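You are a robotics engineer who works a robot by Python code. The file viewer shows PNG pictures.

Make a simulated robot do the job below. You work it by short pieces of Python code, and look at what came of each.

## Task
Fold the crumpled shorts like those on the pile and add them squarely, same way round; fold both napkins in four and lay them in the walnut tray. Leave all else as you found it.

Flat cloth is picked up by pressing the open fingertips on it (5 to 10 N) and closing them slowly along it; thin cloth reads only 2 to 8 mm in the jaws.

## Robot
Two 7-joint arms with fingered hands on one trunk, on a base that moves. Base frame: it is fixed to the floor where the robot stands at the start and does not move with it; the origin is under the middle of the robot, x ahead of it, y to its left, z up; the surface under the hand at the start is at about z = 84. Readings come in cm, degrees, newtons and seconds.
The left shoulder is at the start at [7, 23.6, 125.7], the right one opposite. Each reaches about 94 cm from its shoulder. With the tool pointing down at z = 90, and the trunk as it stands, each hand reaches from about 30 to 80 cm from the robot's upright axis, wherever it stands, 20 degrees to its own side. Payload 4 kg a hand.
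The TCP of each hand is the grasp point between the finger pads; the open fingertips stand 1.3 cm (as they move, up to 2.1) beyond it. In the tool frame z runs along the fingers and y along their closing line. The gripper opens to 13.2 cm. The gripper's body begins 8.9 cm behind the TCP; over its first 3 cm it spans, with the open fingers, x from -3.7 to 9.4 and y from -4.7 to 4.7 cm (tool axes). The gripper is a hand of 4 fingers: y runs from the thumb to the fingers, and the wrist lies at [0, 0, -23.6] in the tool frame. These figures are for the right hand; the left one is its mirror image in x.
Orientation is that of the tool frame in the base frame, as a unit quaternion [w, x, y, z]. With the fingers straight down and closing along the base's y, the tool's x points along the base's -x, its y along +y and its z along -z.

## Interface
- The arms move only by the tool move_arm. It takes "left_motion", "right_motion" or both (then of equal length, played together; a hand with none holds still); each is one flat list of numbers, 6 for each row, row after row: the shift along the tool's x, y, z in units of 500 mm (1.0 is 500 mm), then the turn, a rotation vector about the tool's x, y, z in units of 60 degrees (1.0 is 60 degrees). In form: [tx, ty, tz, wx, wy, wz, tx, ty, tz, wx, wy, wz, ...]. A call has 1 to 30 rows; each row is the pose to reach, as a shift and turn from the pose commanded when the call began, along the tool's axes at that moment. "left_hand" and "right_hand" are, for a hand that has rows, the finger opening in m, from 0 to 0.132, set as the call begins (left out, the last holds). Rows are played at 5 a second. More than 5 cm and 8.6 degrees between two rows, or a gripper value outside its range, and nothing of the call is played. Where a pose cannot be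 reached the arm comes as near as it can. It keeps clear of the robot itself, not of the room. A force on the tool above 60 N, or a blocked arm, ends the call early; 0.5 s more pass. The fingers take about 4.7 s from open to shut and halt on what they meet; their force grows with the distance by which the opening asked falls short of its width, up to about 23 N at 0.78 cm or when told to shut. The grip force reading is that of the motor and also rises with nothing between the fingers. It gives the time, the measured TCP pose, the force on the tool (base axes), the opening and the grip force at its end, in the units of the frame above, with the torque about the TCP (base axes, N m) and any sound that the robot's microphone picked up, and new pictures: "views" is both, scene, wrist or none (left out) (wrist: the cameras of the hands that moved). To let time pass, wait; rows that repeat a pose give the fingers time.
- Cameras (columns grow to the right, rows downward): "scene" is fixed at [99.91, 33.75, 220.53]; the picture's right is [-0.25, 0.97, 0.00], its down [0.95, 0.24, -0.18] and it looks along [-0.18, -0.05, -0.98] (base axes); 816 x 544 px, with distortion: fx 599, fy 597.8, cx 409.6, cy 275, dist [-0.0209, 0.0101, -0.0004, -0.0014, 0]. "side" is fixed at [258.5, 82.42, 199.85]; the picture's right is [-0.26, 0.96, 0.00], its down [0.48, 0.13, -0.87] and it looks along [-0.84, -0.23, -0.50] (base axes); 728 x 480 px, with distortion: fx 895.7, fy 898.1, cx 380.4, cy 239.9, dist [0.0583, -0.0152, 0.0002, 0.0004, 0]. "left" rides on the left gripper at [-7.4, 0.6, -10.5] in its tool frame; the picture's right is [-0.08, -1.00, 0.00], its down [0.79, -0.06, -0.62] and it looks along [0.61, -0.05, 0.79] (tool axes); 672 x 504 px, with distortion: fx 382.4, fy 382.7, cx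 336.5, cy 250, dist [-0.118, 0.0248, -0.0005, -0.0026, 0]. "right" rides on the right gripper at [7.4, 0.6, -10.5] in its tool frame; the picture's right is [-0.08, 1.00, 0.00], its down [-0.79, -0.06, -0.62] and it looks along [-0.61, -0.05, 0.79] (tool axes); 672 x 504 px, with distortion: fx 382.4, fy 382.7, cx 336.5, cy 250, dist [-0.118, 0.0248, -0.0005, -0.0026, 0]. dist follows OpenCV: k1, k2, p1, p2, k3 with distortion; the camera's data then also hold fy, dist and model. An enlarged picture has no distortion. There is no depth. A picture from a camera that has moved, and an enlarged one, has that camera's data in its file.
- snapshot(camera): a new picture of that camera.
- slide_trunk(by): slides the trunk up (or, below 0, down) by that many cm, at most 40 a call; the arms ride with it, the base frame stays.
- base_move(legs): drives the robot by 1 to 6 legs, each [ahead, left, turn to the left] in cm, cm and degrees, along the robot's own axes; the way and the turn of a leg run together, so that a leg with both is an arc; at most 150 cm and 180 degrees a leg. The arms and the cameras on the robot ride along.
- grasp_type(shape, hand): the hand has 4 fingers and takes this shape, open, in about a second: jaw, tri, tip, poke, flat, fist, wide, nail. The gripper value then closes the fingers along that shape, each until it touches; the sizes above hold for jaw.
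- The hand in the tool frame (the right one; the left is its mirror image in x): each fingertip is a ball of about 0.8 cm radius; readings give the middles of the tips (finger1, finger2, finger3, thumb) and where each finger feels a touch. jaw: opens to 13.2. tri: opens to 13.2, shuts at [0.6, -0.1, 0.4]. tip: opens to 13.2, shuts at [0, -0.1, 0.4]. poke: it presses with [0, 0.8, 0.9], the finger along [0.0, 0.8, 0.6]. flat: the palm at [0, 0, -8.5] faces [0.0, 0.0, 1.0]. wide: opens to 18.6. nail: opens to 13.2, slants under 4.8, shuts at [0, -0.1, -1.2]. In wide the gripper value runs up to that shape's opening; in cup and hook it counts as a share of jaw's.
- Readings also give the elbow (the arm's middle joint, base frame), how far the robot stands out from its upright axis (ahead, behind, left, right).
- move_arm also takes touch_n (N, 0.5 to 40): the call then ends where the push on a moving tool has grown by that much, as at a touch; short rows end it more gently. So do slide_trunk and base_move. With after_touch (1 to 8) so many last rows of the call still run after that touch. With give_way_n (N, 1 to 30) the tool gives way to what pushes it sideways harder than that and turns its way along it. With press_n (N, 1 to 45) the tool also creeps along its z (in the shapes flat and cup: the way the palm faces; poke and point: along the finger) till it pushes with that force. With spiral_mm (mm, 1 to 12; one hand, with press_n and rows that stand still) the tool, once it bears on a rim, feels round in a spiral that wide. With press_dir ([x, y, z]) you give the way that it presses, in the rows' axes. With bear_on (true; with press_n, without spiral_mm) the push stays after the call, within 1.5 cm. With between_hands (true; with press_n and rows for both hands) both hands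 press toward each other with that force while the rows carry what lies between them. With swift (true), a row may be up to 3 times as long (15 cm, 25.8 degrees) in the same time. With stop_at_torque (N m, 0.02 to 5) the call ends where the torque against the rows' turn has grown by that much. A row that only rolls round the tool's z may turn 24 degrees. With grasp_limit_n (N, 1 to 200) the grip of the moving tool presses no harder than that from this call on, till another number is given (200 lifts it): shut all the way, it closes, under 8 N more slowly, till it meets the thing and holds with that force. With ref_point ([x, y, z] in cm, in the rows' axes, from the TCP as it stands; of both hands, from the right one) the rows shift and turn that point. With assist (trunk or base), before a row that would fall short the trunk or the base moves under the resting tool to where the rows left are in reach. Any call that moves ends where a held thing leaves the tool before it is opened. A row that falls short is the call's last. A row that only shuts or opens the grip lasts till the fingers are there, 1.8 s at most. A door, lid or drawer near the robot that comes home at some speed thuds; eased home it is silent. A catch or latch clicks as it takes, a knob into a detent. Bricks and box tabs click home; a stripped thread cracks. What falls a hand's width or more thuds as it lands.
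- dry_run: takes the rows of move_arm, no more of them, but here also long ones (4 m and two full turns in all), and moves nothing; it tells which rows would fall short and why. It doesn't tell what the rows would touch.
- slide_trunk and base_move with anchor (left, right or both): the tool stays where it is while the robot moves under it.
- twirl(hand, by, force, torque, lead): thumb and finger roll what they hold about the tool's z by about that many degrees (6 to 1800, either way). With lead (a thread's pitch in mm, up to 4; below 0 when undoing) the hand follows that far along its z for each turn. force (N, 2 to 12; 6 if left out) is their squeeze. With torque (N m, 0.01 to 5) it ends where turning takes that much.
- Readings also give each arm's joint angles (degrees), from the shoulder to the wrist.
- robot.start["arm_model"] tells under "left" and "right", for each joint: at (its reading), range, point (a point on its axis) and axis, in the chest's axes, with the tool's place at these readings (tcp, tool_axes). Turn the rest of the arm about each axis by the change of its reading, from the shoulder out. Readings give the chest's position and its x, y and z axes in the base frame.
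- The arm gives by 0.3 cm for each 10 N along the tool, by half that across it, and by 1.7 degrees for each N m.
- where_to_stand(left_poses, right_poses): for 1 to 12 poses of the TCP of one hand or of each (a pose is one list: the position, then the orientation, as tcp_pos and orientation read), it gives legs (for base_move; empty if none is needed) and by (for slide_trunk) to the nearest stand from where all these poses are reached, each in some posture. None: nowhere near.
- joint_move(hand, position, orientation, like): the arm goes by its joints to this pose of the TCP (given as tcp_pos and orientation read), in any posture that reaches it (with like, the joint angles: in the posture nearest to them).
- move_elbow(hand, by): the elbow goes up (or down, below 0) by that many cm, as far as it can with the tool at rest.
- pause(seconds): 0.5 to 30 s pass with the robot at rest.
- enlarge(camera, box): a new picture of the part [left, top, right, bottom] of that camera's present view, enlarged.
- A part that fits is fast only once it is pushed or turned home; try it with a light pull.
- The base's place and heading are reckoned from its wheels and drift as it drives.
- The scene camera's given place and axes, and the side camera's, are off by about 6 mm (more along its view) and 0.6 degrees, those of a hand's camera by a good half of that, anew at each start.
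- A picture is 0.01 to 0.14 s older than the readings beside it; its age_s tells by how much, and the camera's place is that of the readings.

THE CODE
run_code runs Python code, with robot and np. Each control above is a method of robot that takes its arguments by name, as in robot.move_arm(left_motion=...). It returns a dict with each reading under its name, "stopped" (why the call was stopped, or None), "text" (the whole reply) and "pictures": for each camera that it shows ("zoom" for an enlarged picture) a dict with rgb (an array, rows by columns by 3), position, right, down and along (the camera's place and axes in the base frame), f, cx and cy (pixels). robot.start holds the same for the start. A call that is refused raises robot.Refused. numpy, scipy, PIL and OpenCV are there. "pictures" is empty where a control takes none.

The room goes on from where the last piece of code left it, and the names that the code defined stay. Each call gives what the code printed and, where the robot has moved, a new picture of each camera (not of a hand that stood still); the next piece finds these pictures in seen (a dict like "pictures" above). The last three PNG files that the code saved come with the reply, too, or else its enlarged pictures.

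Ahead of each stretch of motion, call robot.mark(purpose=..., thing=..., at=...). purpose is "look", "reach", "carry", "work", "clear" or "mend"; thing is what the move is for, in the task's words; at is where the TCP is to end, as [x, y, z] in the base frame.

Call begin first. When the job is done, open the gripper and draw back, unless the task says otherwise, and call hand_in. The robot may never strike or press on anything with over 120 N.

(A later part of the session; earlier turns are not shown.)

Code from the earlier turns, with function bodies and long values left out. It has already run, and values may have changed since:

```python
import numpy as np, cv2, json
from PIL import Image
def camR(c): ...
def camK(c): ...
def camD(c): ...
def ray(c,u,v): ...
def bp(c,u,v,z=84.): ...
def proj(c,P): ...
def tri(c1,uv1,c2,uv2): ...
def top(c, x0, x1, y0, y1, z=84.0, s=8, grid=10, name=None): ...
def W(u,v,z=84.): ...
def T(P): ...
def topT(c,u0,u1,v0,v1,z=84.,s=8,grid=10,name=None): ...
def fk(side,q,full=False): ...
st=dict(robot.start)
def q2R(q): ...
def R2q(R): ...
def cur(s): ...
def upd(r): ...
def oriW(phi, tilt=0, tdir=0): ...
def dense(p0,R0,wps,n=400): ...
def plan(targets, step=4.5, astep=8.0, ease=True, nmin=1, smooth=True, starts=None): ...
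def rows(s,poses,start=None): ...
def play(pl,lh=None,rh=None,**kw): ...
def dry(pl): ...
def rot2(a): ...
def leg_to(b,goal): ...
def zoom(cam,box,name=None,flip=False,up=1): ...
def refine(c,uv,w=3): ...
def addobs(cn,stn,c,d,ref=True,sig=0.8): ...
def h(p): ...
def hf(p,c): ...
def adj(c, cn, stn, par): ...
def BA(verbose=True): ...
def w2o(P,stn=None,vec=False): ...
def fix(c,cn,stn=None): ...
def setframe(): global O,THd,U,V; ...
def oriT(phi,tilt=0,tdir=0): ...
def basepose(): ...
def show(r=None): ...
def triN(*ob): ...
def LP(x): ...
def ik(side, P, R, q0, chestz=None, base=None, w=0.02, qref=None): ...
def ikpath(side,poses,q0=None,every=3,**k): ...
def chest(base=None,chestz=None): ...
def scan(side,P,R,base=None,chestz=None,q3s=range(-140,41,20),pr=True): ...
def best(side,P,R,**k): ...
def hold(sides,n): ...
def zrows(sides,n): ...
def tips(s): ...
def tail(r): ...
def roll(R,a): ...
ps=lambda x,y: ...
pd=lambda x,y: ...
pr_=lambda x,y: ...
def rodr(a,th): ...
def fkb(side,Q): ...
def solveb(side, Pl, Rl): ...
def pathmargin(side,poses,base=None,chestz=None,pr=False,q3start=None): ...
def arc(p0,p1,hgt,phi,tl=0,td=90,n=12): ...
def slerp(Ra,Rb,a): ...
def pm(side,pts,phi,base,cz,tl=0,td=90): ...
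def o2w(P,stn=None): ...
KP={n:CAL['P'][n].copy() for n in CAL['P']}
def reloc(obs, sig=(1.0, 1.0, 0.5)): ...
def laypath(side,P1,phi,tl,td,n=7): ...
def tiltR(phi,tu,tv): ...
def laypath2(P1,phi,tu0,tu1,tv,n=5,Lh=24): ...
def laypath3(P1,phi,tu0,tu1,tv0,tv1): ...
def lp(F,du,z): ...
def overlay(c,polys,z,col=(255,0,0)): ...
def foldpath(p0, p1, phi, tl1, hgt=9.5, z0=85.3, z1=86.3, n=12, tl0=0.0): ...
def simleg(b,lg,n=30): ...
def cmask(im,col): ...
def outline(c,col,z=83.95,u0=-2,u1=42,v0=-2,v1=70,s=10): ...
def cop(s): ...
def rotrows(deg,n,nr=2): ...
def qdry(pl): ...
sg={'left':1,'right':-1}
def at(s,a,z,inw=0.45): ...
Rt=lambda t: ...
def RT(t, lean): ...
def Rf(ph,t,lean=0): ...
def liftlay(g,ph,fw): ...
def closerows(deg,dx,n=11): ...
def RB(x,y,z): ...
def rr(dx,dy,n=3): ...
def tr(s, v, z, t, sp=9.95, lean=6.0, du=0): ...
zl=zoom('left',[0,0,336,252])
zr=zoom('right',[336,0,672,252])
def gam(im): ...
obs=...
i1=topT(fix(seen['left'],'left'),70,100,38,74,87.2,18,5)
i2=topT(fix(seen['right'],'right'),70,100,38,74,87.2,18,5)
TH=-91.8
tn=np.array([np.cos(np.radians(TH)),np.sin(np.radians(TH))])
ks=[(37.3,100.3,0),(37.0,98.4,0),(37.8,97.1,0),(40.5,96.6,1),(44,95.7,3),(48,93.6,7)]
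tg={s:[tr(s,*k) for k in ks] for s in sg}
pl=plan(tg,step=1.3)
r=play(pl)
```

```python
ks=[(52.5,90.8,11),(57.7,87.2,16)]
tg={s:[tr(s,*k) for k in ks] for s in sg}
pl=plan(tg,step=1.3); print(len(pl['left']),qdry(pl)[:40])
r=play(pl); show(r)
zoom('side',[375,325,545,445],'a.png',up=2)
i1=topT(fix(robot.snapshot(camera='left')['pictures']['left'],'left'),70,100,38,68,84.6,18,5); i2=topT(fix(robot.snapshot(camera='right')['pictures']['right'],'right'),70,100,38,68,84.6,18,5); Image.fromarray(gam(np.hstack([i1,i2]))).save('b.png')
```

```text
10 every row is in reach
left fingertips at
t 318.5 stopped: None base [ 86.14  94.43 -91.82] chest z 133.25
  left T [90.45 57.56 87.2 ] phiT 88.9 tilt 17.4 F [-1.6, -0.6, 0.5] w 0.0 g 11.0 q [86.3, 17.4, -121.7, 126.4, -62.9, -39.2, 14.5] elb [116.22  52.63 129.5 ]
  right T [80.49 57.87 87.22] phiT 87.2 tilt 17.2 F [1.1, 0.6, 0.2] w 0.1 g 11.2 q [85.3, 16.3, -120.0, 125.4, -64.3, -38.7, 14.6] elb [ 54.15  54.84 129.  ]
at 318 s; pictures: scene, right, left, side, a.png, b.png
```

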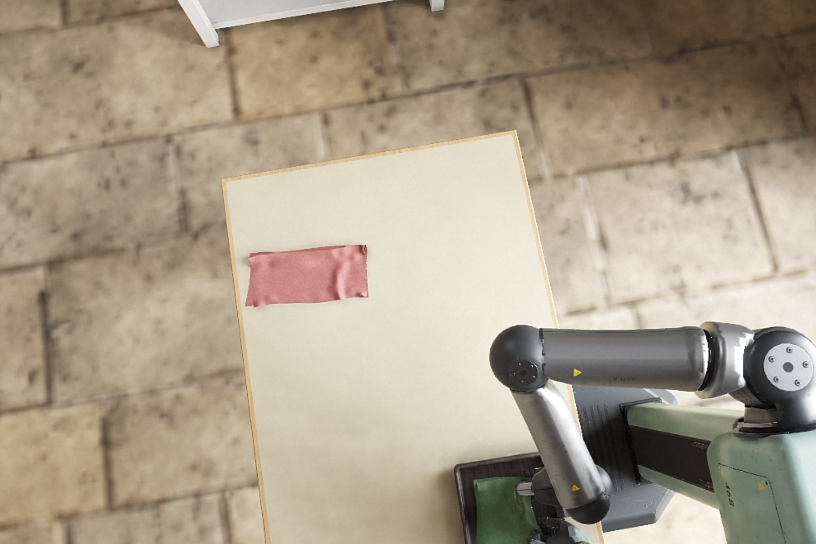

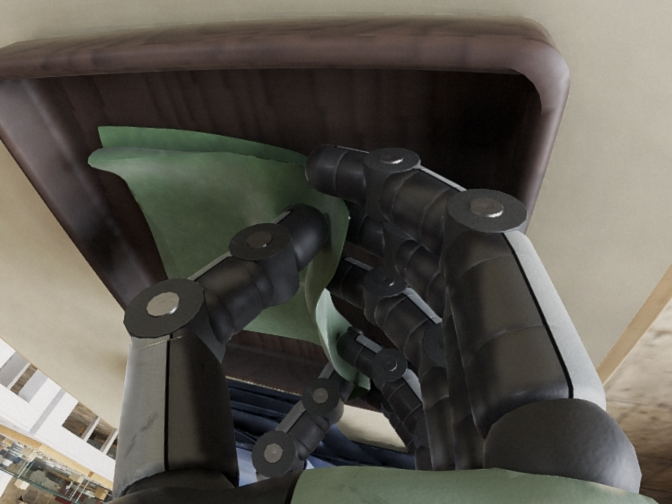

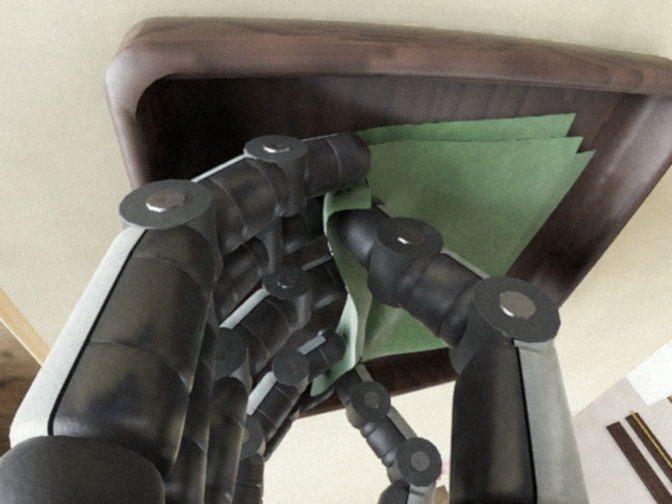

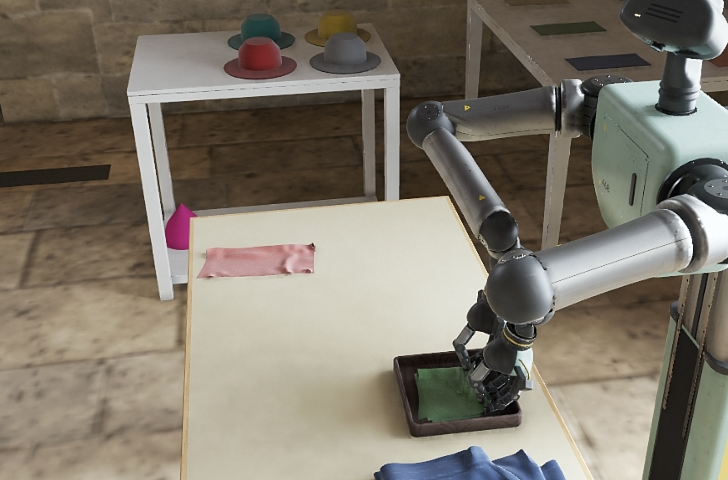

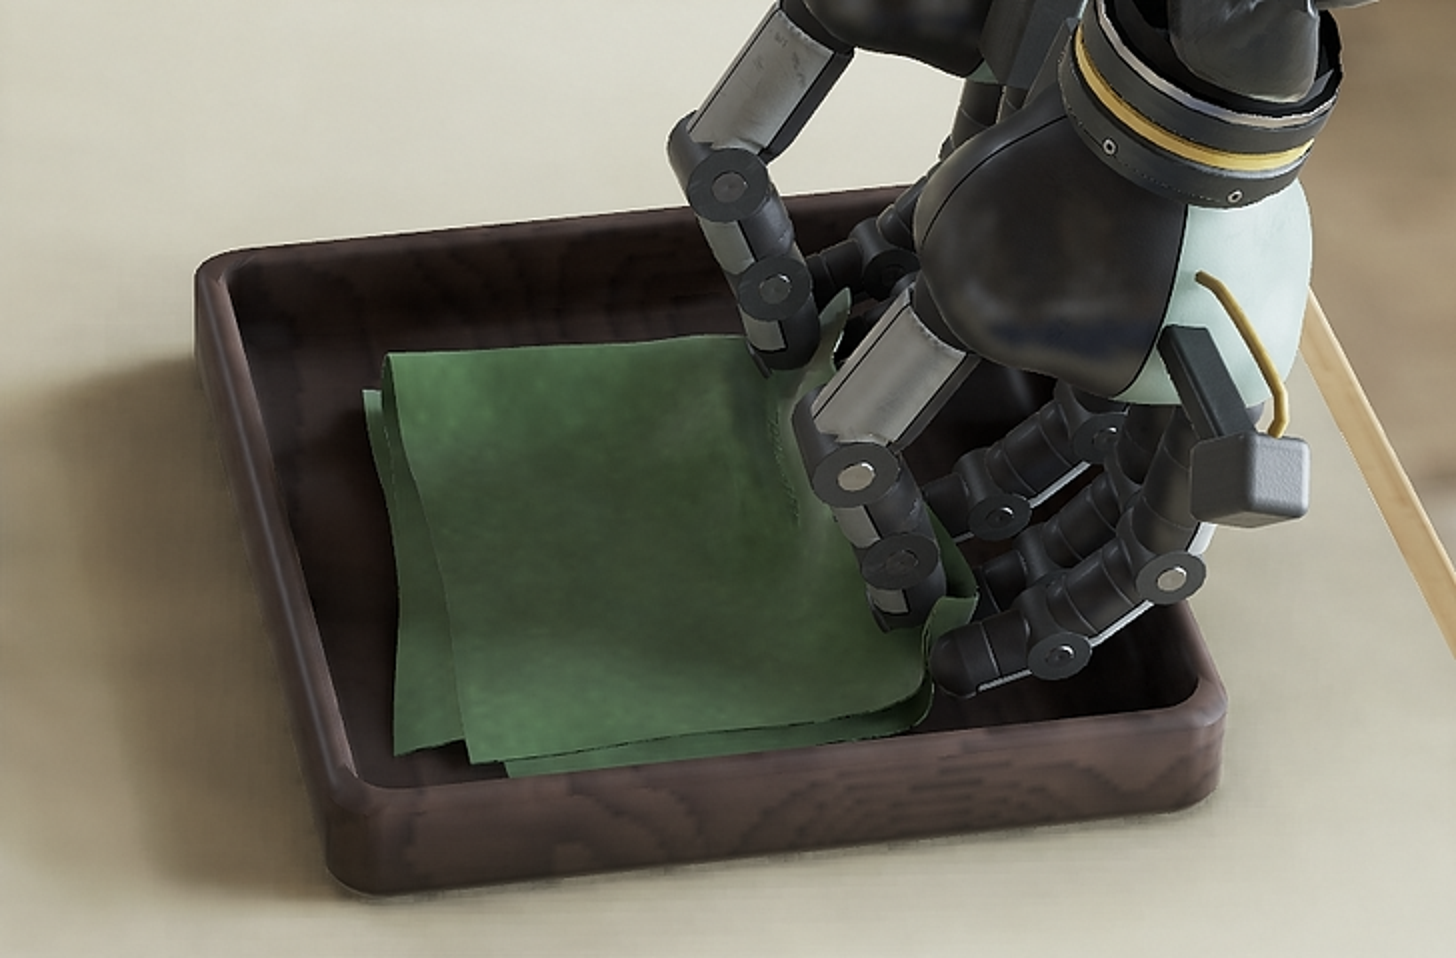

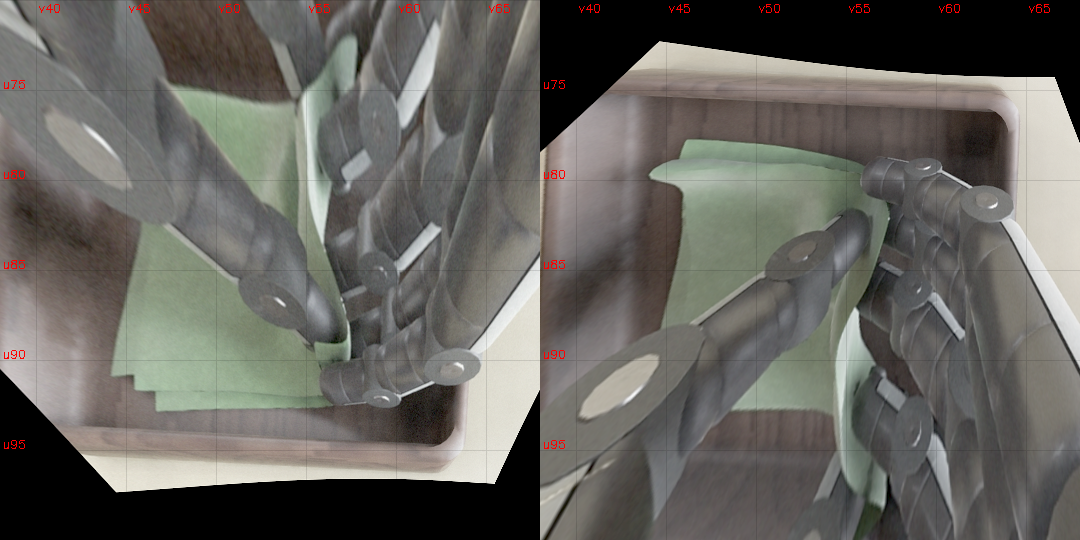

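```python
rel=[(57.8,87.3,16),(57.9,87.5,16),(58.1,87.8,15),(58.4,88.1,14),(58.9,88.4,12),(59.6,88.7,10),(60.4,89.2,8),(61.0,90.0,6),(61.3,91.3,4),(61.3,93,3)]
pl={s:[tr(s,*k) for k in rel] for s in sg}; print(qdry(pl)[:200],[pathmargin(s,pl[s]) for s in sg])
robot.mark(purpose='clear',thing='green napkin',at=LP(pl['right'][-1][0]))
r=play(pl,lh=2.4,rh=2.4); show(r)
zoom('side',[375,325,545,445],'a.png',up=2)
```

```text
every row is in reach
left fingertips at the last pose, as now bent (base frame): [[131.5, 68.1, 92.5], [129.0, 68.2, 92.2], [127.2, 66.5, 92.8], [129.7, 66.6, 92.7]]
right fingertips at the last pose [np.float64(12.841510550786836), np.float64(14.279844218935864)]
t 321.0 stopped: None base [ 86.14  94.43 -91.82] chest z 133.35
  left T [90.56 61.13 92.96] phiT 88.1 tilt 6.6 F [-0.3, 0.3, 0.0] w 2.38 g 0.0 q [93.3, 21.4, -114.0, 131.6, -65.6, -17.3, 16.3] elb [118.38  52.95 134.01]
  right T [80.62 61.44 93.04] phiT 88.2 tilt 6.6 F [-0.1, 0.2, 0.1] w 2.45 g 0.1 q [91.5, 20.4, -111.7, 130.5, -67.7, -17.2, 16.3] elb [ 51.93  55.19 133.11]
at 321 s; pictures: scene, right, left, side, a.png
```

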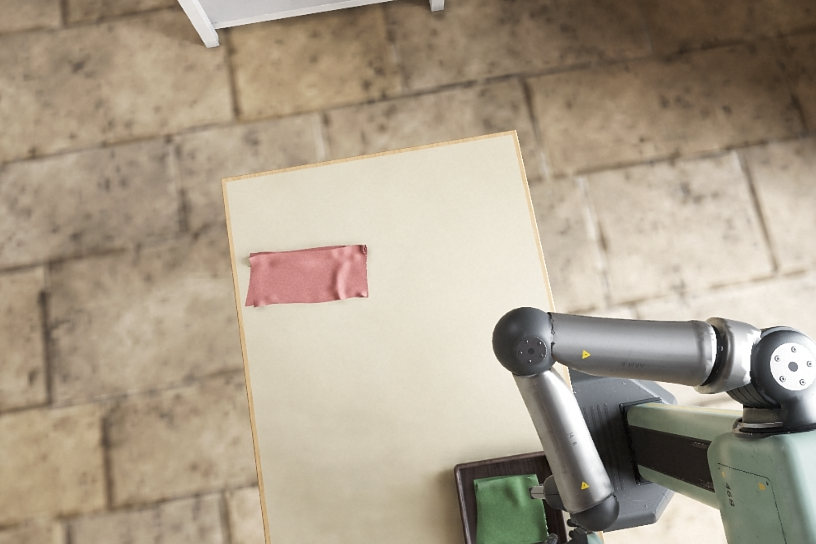

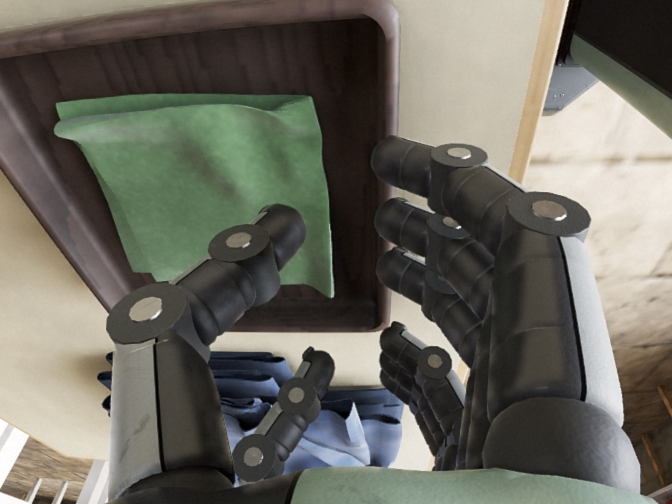

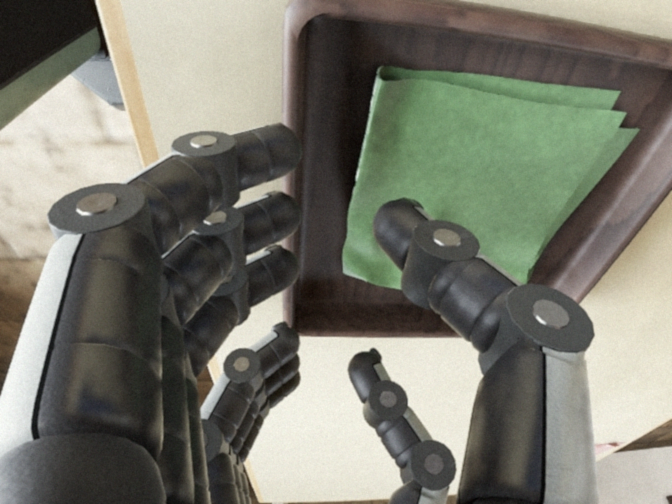

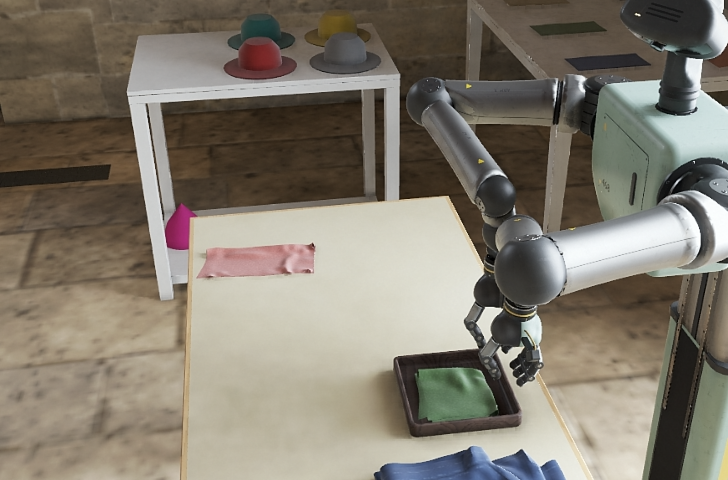

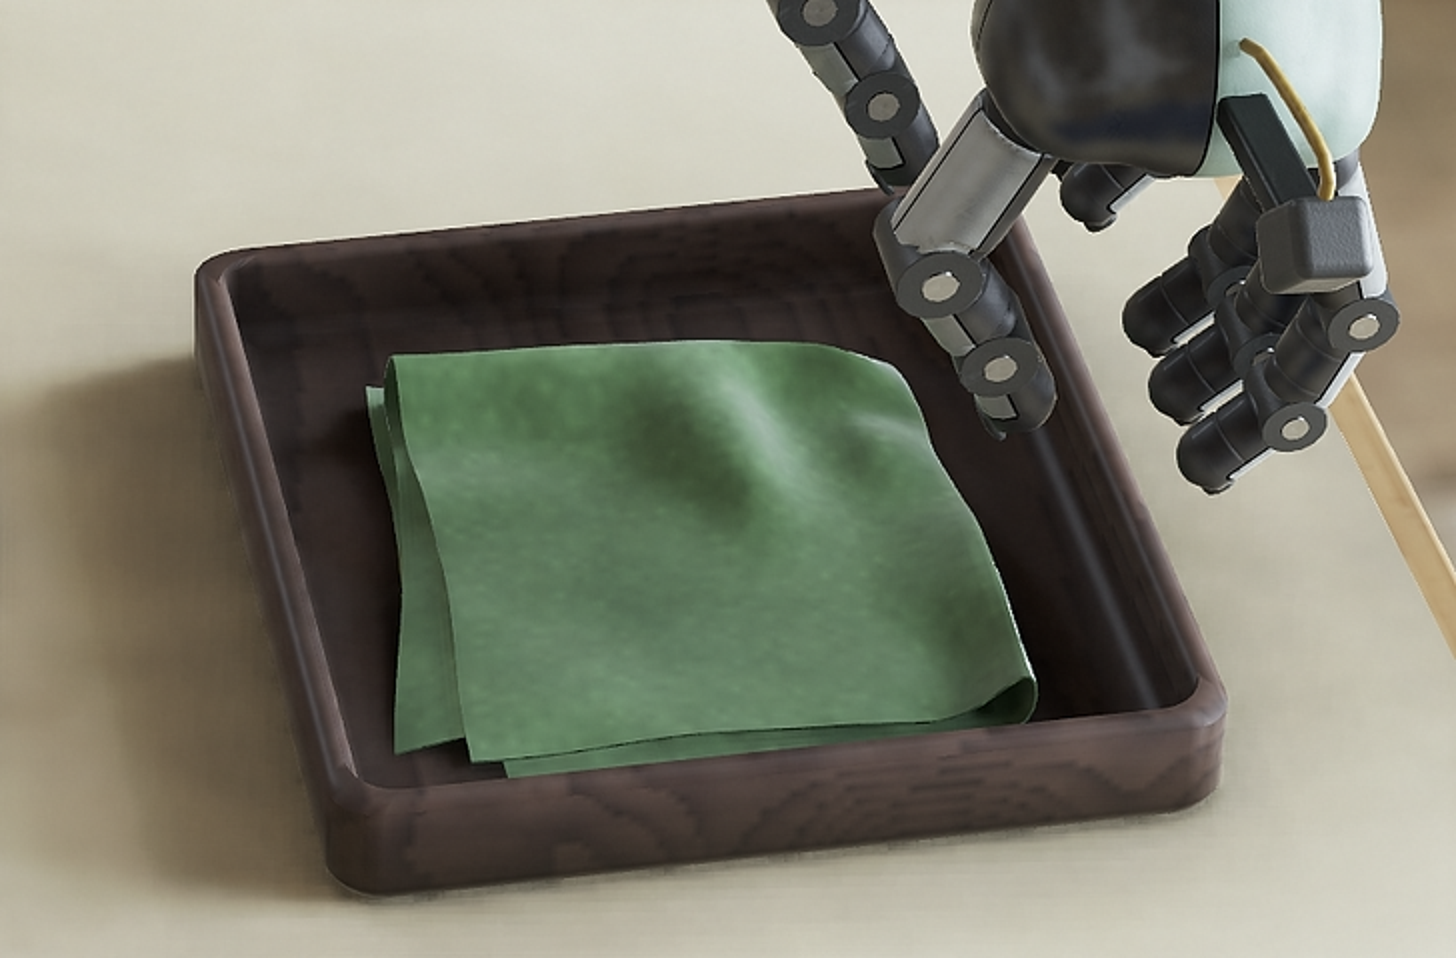

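```python
sdz=zoom('side',[375,325,545,445]); cs=fix(sdz,'side'); cl=fix(seen['left'],'left'); cr=fix(seen['right'],'right')
for k,ob in {'n1':((cs,h((472,762))),(cl,(627,111))),'n2':((cs,h((396,753))),(cl,(639,128))),'n3':((cs,h((394,355))),(cr,(55,129))),'n4':((cs,h((368,387))),(cr,(56,102))),'n5':((cl,(343,274)),(cr,(311,97))),'n6':((cl,(380,67)),(cr,(333,297)))}.items():
    P,e=triN(*ob); KP[k]=o2w(W(*P)); print(k,P,e)
print(T(bp(cl,621,90,84.5)))
i1=topT(cl,70,100,38,68,84.8,18,5); i2=topT(cr,70,100,38,68,84.8,18,5); Image.fromarray(gam(np.hstack([i1,i2]))).save('a.png')
PHp=82.3; gRp=np.array([22.1,17.95]); gLp=np.array([31.5,16.7])
for b in[(41,73,-97.7),(44,73,-97.7),(44,73,-103),(44,75,-100),(42,76,-100)]:
    o=[]
    for s,g,ln in(('left',gLp,-1.5),('right',gRp,5.5)):
        ps=[(W(*g,z),Rf(PHp,-0.8,ln)) for z in(94,90,85.4,90,96,102)]
        o.append((int(pathmargin(s,ps,base=b)),best(s,*ps[2],base=b)))
    print(b,o)
```

```text
n1 [91.93 45.75 84.71] [0.14 0.14]
n2 [90.92 44.11 84.4 ] [0.16 0.16]
n3 [78.5  46.76 86.18] [0.04 0.04]
n4 [77.67 46.28 84.58] [0.03 0.03]
n5 [79.15 59.93 84.79] [0.01 0.01]
n6 [93.35 59.25 85.71] [0.03 0.03]
[92.78 46.41 84.5 ]
(41, 73, -97.7) [(20, 'm  20 [  83.   -2. -115.   59.  -64.    8.  -26.] [ 55.  30. 128.]'), (22, 'm  25 [  85.   20. -115.   76.  -59.    6.  -32.] [  3.  37. 129.]')]
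(44, 73, -97.7) [(15, 'm  15 [  82.   -8. -115.   51.  -65.   10.  -27.] [ 54.  31. 128.]'), (22, 'm  25 [  85.   24. -115.   76.  -59.    6.  -36.] [  4.  38. 129.]')]
(44, 73, -103) [(22, 'm  22 [  88.   -1. -125.   64.  -56.   14.  -15.] [ 54.  28. 131.]'), (22, 'm  24 [  85.   15. -115.   69.  -60.    8.  -39.] [  6.  40. 129.]')]
(44, 75, -100) [(17, 'm  17 [  82.   -6. -115.   48.  -65.   11.  -30.] [ 54.  32. 127.]'), (22, 'm  24 [  84.   17. -115.   67.  -60.    9.  -39.] [  6.  40. 129.]')]
(42, 76, -100) [(19, 'm  19 [  82.   -3. -115.   49.  -65.   11.  -31.] [ 53.  32. 127.]'), (22, 'm  24 [  84.   13. -115.   63.  -60.   11.  -39.] [  6.  40. 129.]')]
at 321 s; pictures: a.png
```

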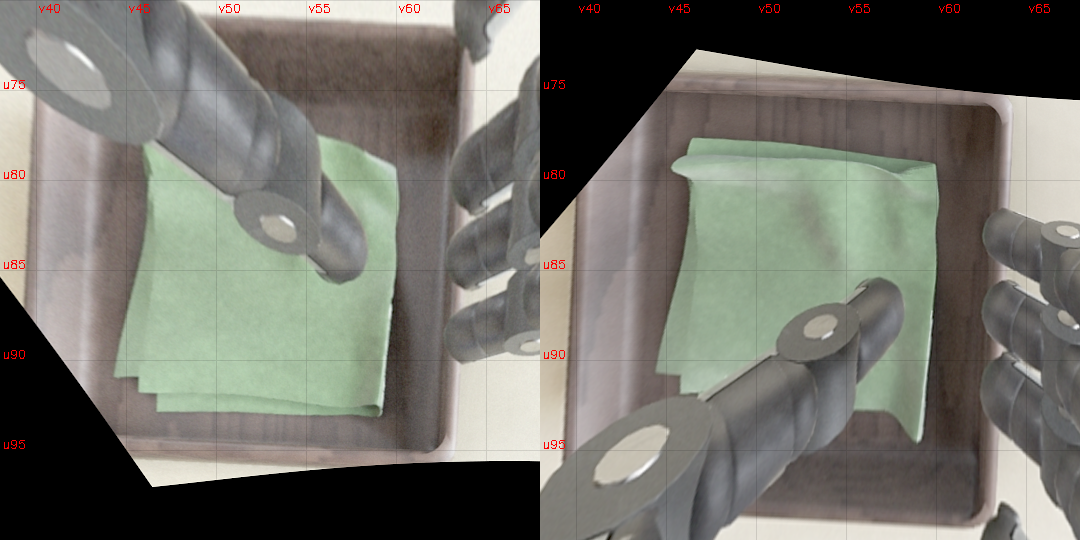

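```python
b0=np.array(basepose()); l=leg_to(b0,np.array([43.0,74.0,-100.])); print(np.round(l,1))
robot.mark(purpose='reach',thing='pink napkin',at=LP(W(*gRp,85.5)))
r=upd(robot.base_move(legs=[l])); tail(r); show(r)
```

```text
[ 24.8 -40.8  -8.2]
t 324.5 stopped: None base [ 41.69  73.06 -99.82] chest z 133.35
  left T [41.13 39.55 92.96] phiT 80.1 tilt 6.6 F [-0.1, 0.4, 0.2] w 2.38 g 0.0 q [93.3, 21.3, -114.0, 131.6, -65.6, -17.3, 16.3] elb [ 67.43  27.54 133.99]
  right T [31.29 41.24 92.99] phiT 80.1 tilt 6.7 F [0.0, 0.0, 0.2] w 2.45 g 0.1 q [91.5, 20.4, -111.8, 130.5, -67.7, -17.3, 16.3] elb [  2.11  39.12 133.09]
at 324 s; pictures: scene, right, left, side
```

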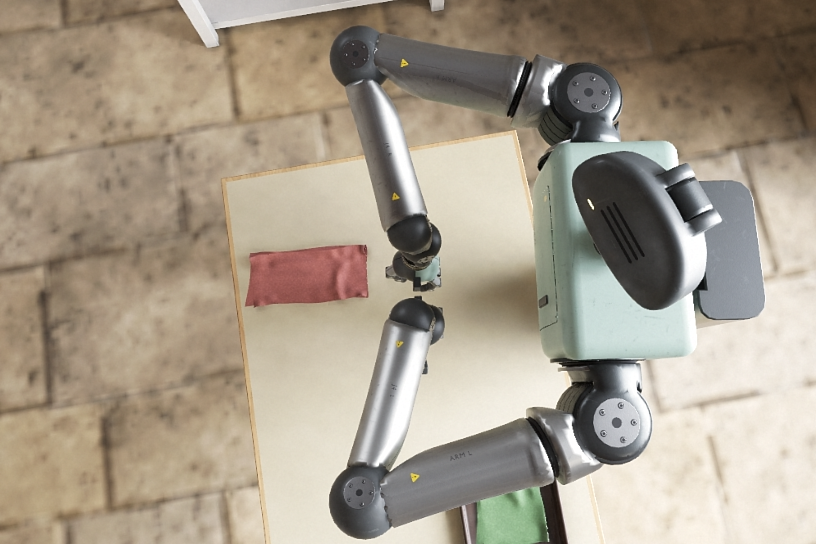

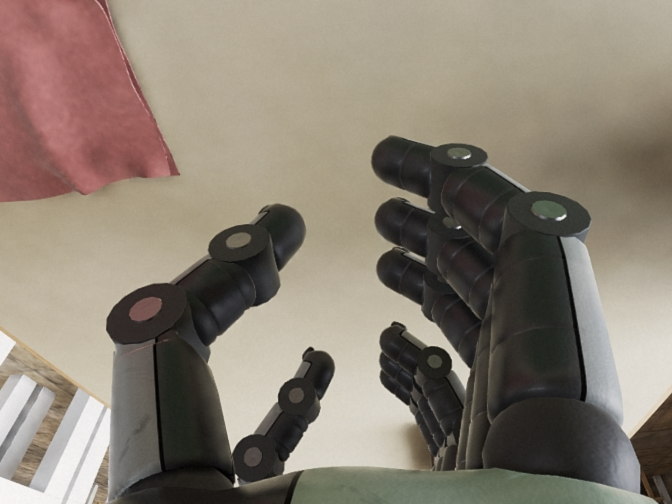

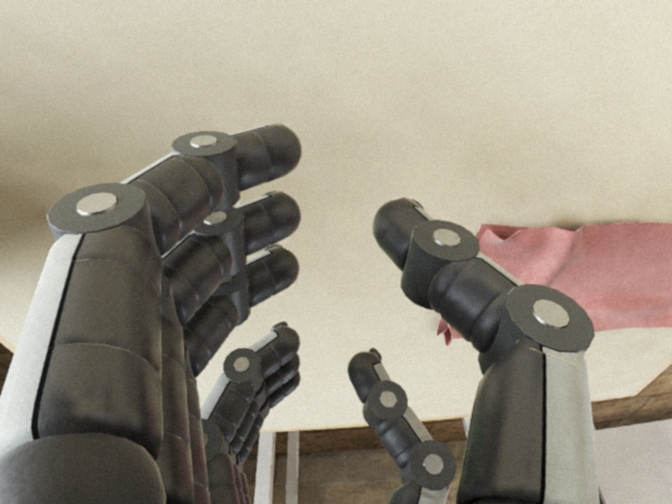

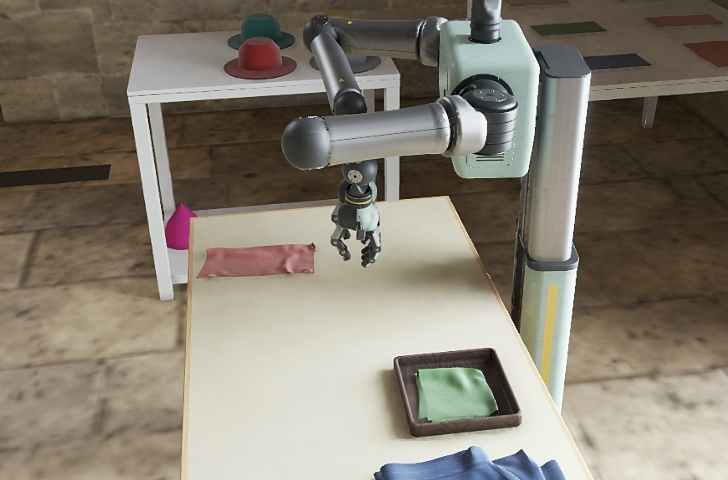

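```python
L_=seen['left']; R_=seen['right']
obs=[('right',R_,'P2',(180,175)),('left',L_,'P2',(481.5,223.5))]
obs=[(a,b,c,tuple(refine(b,d))) for a,b,c,d in obs]
reloc(obs,sig=(2,2,0.5)); show()
PH=PHp; nrm=np.array([np.cos(np.radians(PH-180)),np.sin(np.radians(PH-180))]); tv=np.array([-nrm[1],nrm[0]])
tg={'left':[(W(*(gLp+0.3*tv),92.5),Rf(PH,-0.5,-3.5))],'right':[(W(*(gRp-0.1*tv),92.5),Rf(PH,-0.5,6))]}
pl=plan(tg,step=3); print(len(pl['left']),qdry(pl)[:40])
r=play(pl,lh=4.8,rh=4.8); show(r)
```

```text
reloc change [2.07 0.32 0.1 ] res cm [-0.03  0.08 -0.   -0.08]
t 324.5 stopped: None base [ 43.7   72.48 -99.73] chest z 133.35
  left T [43.2  38.97 92.96] phiT 80.2 tilt 6.6 F [-0.1, 0.4, 0.2] w 2.38 g 0.0 q [93.3, 21.3, -114.0, 131.6, -65.6, -17.3, 16.3] elb [ 69.52  27.01 133.99]
  right T [33.36 40.65 92.99] phiT 80.2 tilt 6.7 F [0.0, 0.0, 0.2] w 2.45 g 0.1 q [91.5, 20.4, -111.8, 130.5, -67.7, -17.3, 16.3] elb [  4.18  38.47 133.09]
10 every row is in reach
left fingertips at
t 327.6 stopped: None base [ 43.7   72.48 -99.63] chest z 133.64
  left T [31.75 16.7  92.38] phiT 82.0 tilt 3.4 F [-0.1, 0.2, 0.1] w 4.71 g 0.0 q [92.2, 2.5, -113.9, 71.0, -64.8, 10.6, -17.4] elb [ 58.27  27.58 133.81]
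  right T [21.99 17.97 92.5 ] phiT 82.4 tilt 6.1 F [0.0, 0.2, 0.1] w 4.76 g 0.0 q [93.2, 23.8, -113.9, 83.5, -62.7, 8.8, -31.6] elb [  2.29  39.43 134.29]
at 328 s; pictures: scene, right, left, side
```

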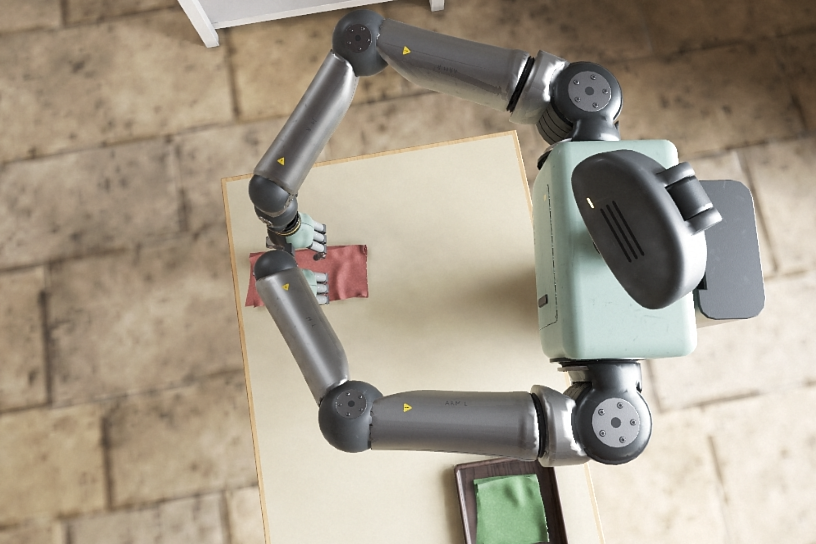

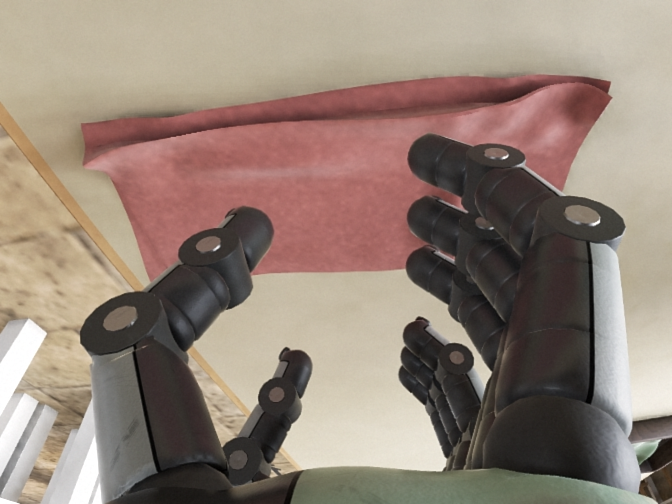

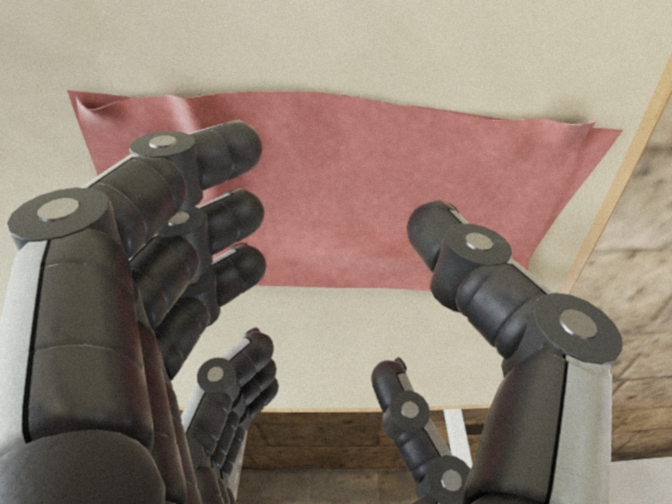

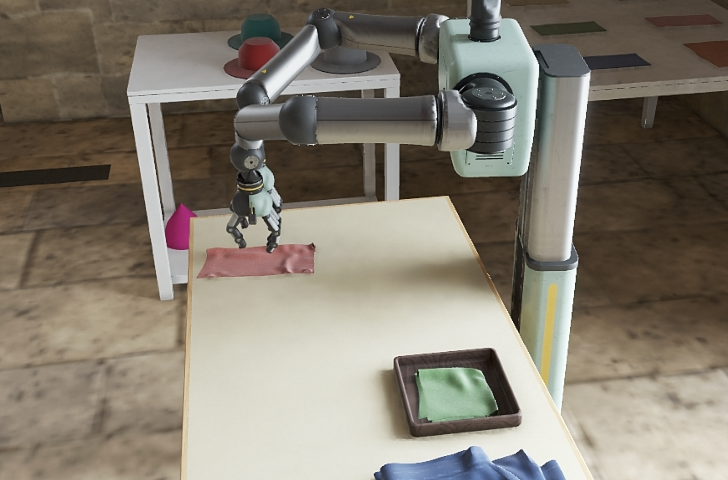

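```python
cl=fix(seen['left'],'left'); cr=fix(seen['right'],'right')
print('open corners bottom',T(bp(cl,67.5,90,83.9)),T(bp(cl,622,130,83.9)),'top',T(bp(cl,76,101,84.1)),T(bp(cl,595,122,84.2)))
for p in[(250,91),(300,91),(350,96),(400,104),(450,112)]: print('open edge',T(bp(cl,*p,84.0)))
print('fold ends',T(bp(cr,82,124,84.2)),T(bp(cr,611,81,84.2)),T(bp(cr,84,164,85.4)),T(bp(cr,612,97,85.8)))
for p in[(250,104),(300,96),(350,88),(400,82)]: print('lower lip',T(bp(cr,*p,84.15)))
for p in[(250,123),(300,120),(350,118),(400,116)]: print('upper lip',T(bp(cr,*p,84.9)))
i1=topT(cl,15,40,-2,38,84.05,16,5); i2=topT(cr,15,40,-2,38,84.05,16,5); Image.fromarray(np.vstack([i1,i2])).save('a.png')
zoom('side',[230,255,310,290],'b.png',up=2);
```

```text
open corners bottom [34.52 30.04 83.9 ] [30.97  1.84 83.9 ] top [33.99 29.71 84.1 ] [31.56  3.76 84.2 ]
open edge [33.62 20.89 84.  ]
open edge [33.46 18.52 84.  ]
open edge [33.08 16.19 84.  ]
open edge [32.59 13.8  84.  ]
open edge [32.1  11.33 84.  ]
fold ends [18.87  5.18 84.2 ] [22.55 32.07 84.2 ] [20.5   4.77 85.4 ] [22.56 31.22 85.8 ]
lower lip [20.15 14.09 84.15]
lower lip [20.34 16.6  84.15]
lower lip [20.49 19.04 84.15]
lower lip [20.71 21.44 84.15]
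upper lip [20.79 13.98 84.9 ]
upper lip [21.21 16.39 84.9 ]
upper lip [21.65 18.78 84.9 ]
upper lip [22.07 21.17 84.9 ]
at 328 s; pictures: a.png, b.png
```

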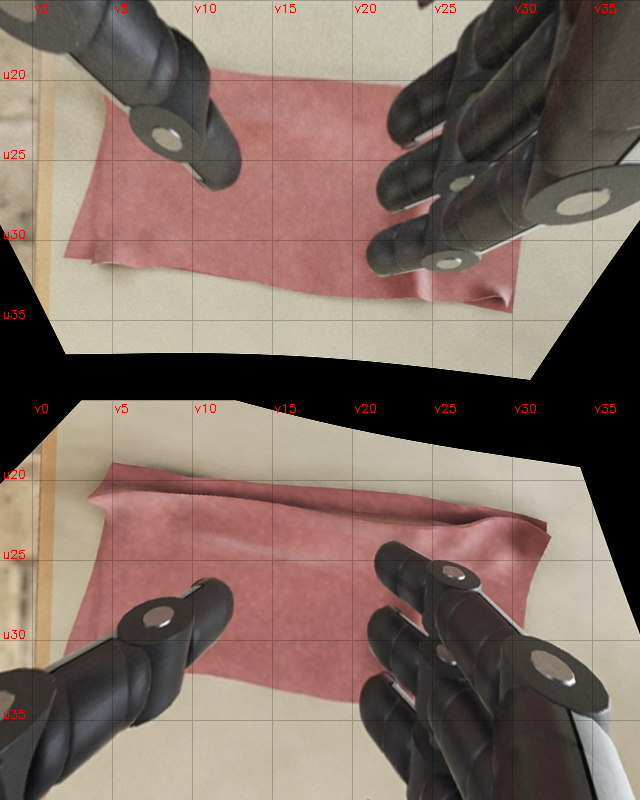

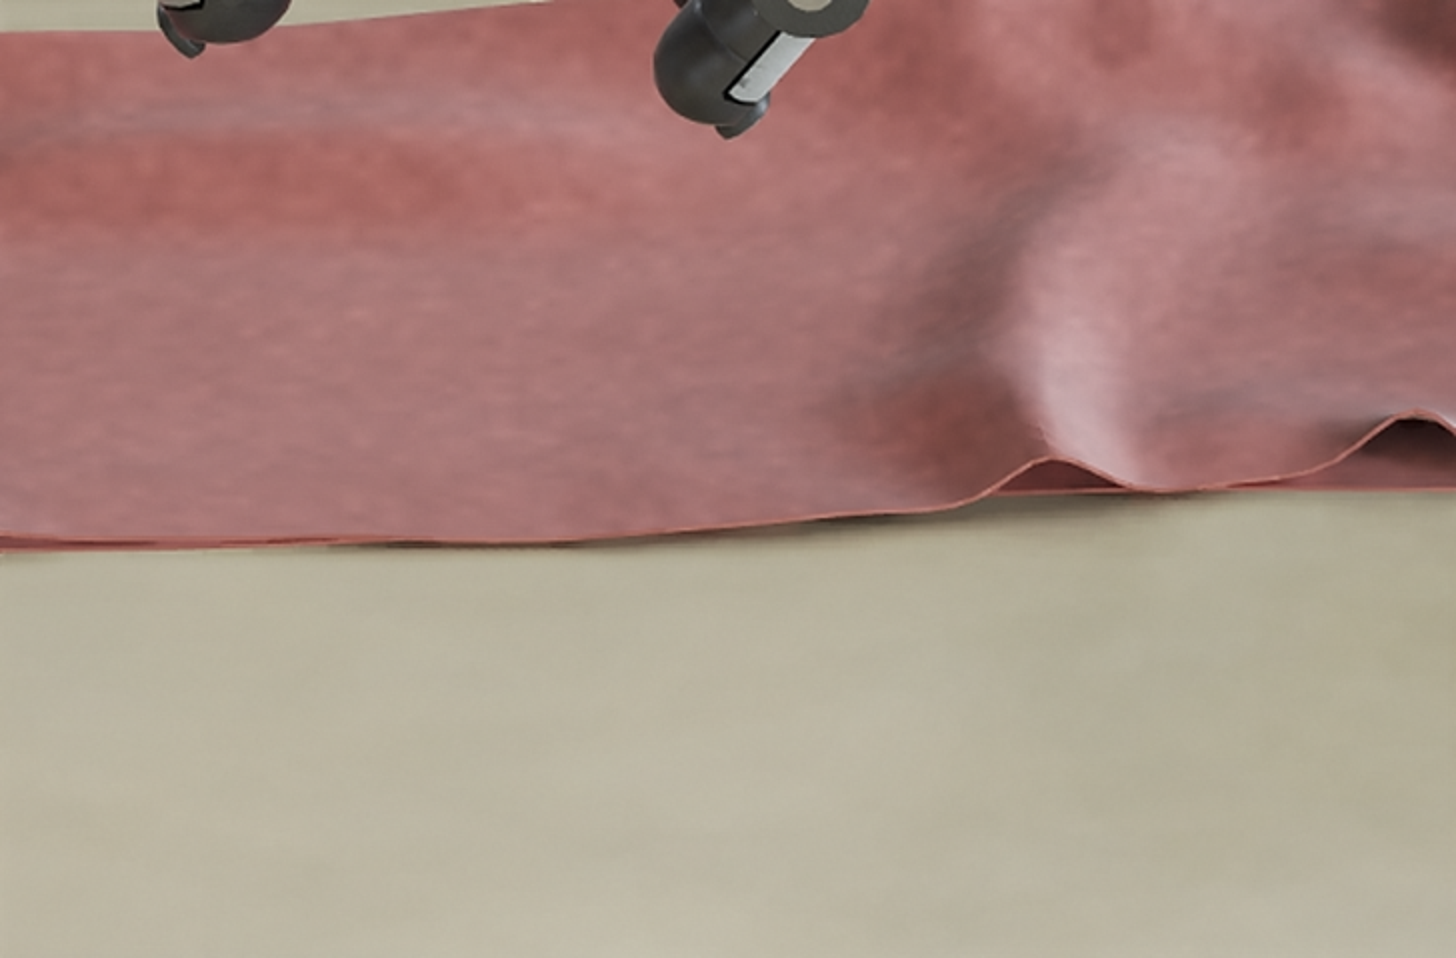

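```python
PH=81.5; nrm=np.array([np.cos(np.radians(PH-180)),np.sin(np.radians(PH-180))]); tv=np.array([-nrm[1],nrm[0]])
gL=np.array([31.35,16.7]); gR=np.array([22.1,18.2])
RL0=Rf(PH,-0.85,-1.5); RR0=Rf(PH,-0.5,7)
tg={'left':[(W(*gL,88.5),RL0),(W(*gL,86.6),RL0)],'right':[(W(*gR,88.5),RR0),(W(*gR,86.6),RR0)]}
pl=plan(tg,step=1.6); print(qdry(pl)[:40])
r=play(pl); show(r)
if not r['stopped'] and max(np.linalg.norm(st[s+'_force']) for s in sg)<3:
    r=upd(robot.move_arm(**zrows(['left','right'],7),press_n=9)); show(r)
    for s in('left','right'): print(s,cop(s),tips(s),r.get(s+'_touch'))
```

```text
every row is in reach
left fingertips at
t 329.7 stopped: None base [ 43.7   72.48 -99.63] chest z 133.64
  left T [31.41 16.69 86.81] phiT 81.7 tilt 1.8 F [0.2, 0.2, 0.2] w 4.71 g 0.0 q [86.5, -2.7, -117.8, 61.3, -62.7, 11.0, -21.0] elb [ 55.3   28.51 130.11]
  right T [22.05 18.21 86.55] phiT 81.5 tilt 6.8 F [-0.1, 0.3, 0.1] w 4.76 g 0.1 q [86.9, 22.3, -115.4, 78.7, -57.9, 6.3, -33.6] elb [  3.02  39.14 130.6 ]
t 331.6 stopped: None base [ 43.7   72.48 -99.63] chest z 133.68
  left T [31.35 16.73 85.32] phiT 81.7 tilt 1.6 F [0.8, 0.9, 10.8] w 4.78 g 0.0 q [84.7, -3.6, -118.7, 58.9, -61.5, 10.6, -21.9] elb [ 54.78  28.83 129.02]
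  right T [22.16 18.22 85.48] phiT 81.5 tilt 6.4 F [-1.1, 0.2, 9.1] w 4.79 g 0.1 q [85.7, 20.9, -115.9, 76.2, -57.6, 6.6, -34.4] elb [  3.79  38.84 129.81]
left {'Ft': array([ -0.7,   0.8, -10.8]), 'Mt': array([22.3, -3. , -2.5]), 'y': np.float64(-2.17), 'x': np.float64(-0.19)} [[34.08 19.57 84.78]
 [31.74 19.89 84.84]
 [29.59 20.27 84.97]
 [30.92 13.4  84.92]] None
right {'Ft': array([ 0. ,  0.6, -9.1]), 'Mt': array([-21.5,  21.7,   0.7]), 'y': np.float64(2.27), 'x': np.float64(2.37)} [[20.4  21.68 84.76]
 [22.7  21.49 85.03]
 [24.99 21.04 85.31]
 [21.66 14.84 85.  ]] [[2.78, 3.14, 1.33], None, None, None]
at 332 s; pictures: scene, right, left, side
```

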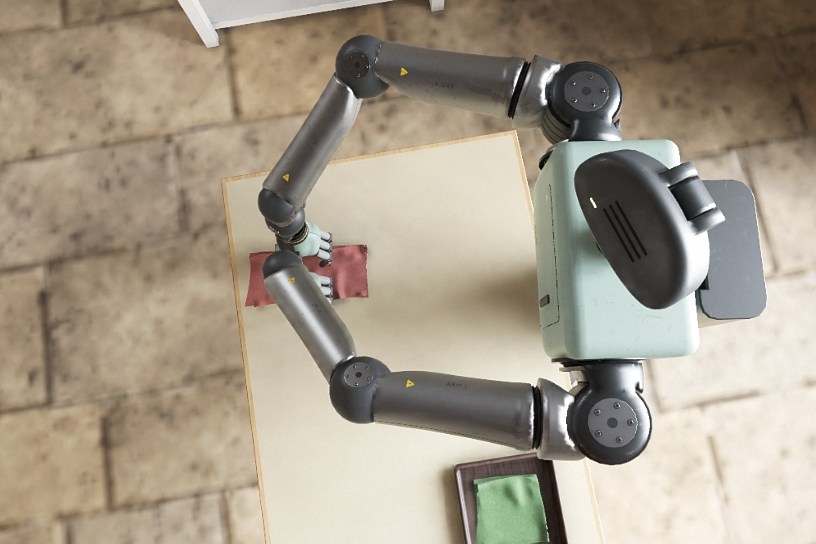

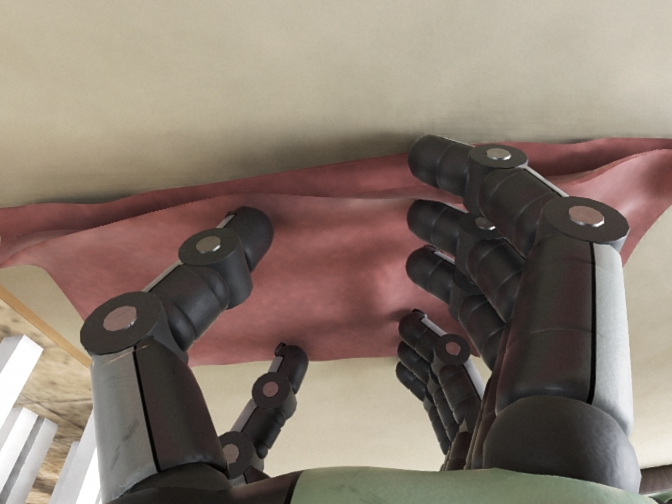

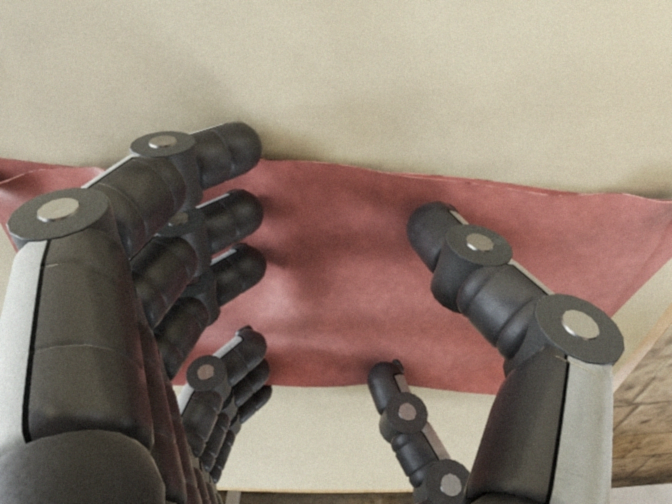

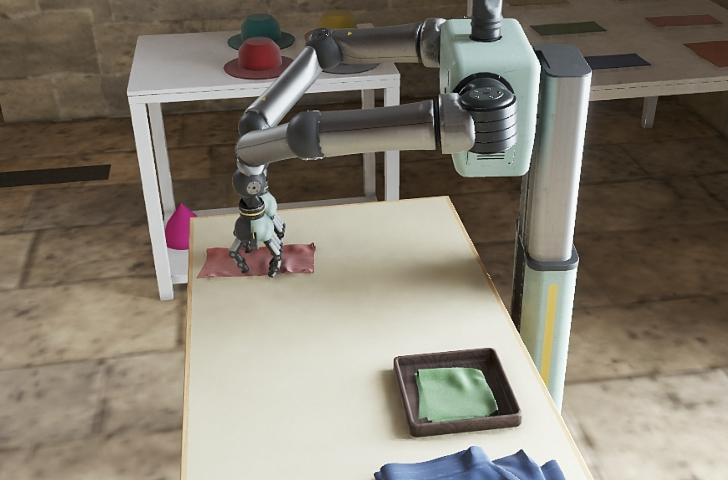

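```python
def rr2(dx,dy,n=4,nr=2):
    o=[]
    for i in range(n): k=min(1,(i+1)/nr); o+=[0,0,0,k*dx/60,k*dy/60,0]
    return o
r=upd(robot.move_arm(left_motion=rr2(0.35,0.4),right_motion=rr2(0.6,3.5),press_n=9.5)); show(r)
for s in('left','right'): print(s,cop(s),tips(s)[:,2],r.get(s+'_touch'))
```

```text
t 332.9 stopped: None base [ 43.7   72.48 -99.63] chest z 133.67
  left T [31.36 16.71 85.33] phiT 81.7 tilt 2.0 F [0.4, 2.2, 10.0] w 4.78 g 0.0 q [84.8, -3.0, -118.4, 59.8, -61.1, 10.1, -21.6] elb [ 55.16  28.71 129.08]
  right T [22.24 18.21 85.44] phiT 81.6 tilt 3.3 F [-0.8, -0.6, 8.0] w 4.78 g 0.1 q [86.1, 19.0, -116.5, 76.1, -59.4, 4.7, -32.8] elb [  4.87  38.32 130.01]
left {'Ft': array([ -0.6,   2.1, -10. ]), 'Mt': array([15.8, -5.5, -2.5]), 'y': np.float64(-1.85), 'x': np.float64(-0.48)} [84.76 84.84 84.98 84.9 ] [[-2.8, 3.19, 1.42], None, None, None]
right {'Ft': array([ 0.5, -0.4, -8. ]), 'Mt': array([-20.5,  16.8,  -2.8]), 'y': np.float64(2.61), 'x': np.float64(2.02)} [84.87 84.95 85.1  85.01] [[2.78, 3.27, 1.41], None, None, None]
at 333 s; pictures: scene, right, side
```

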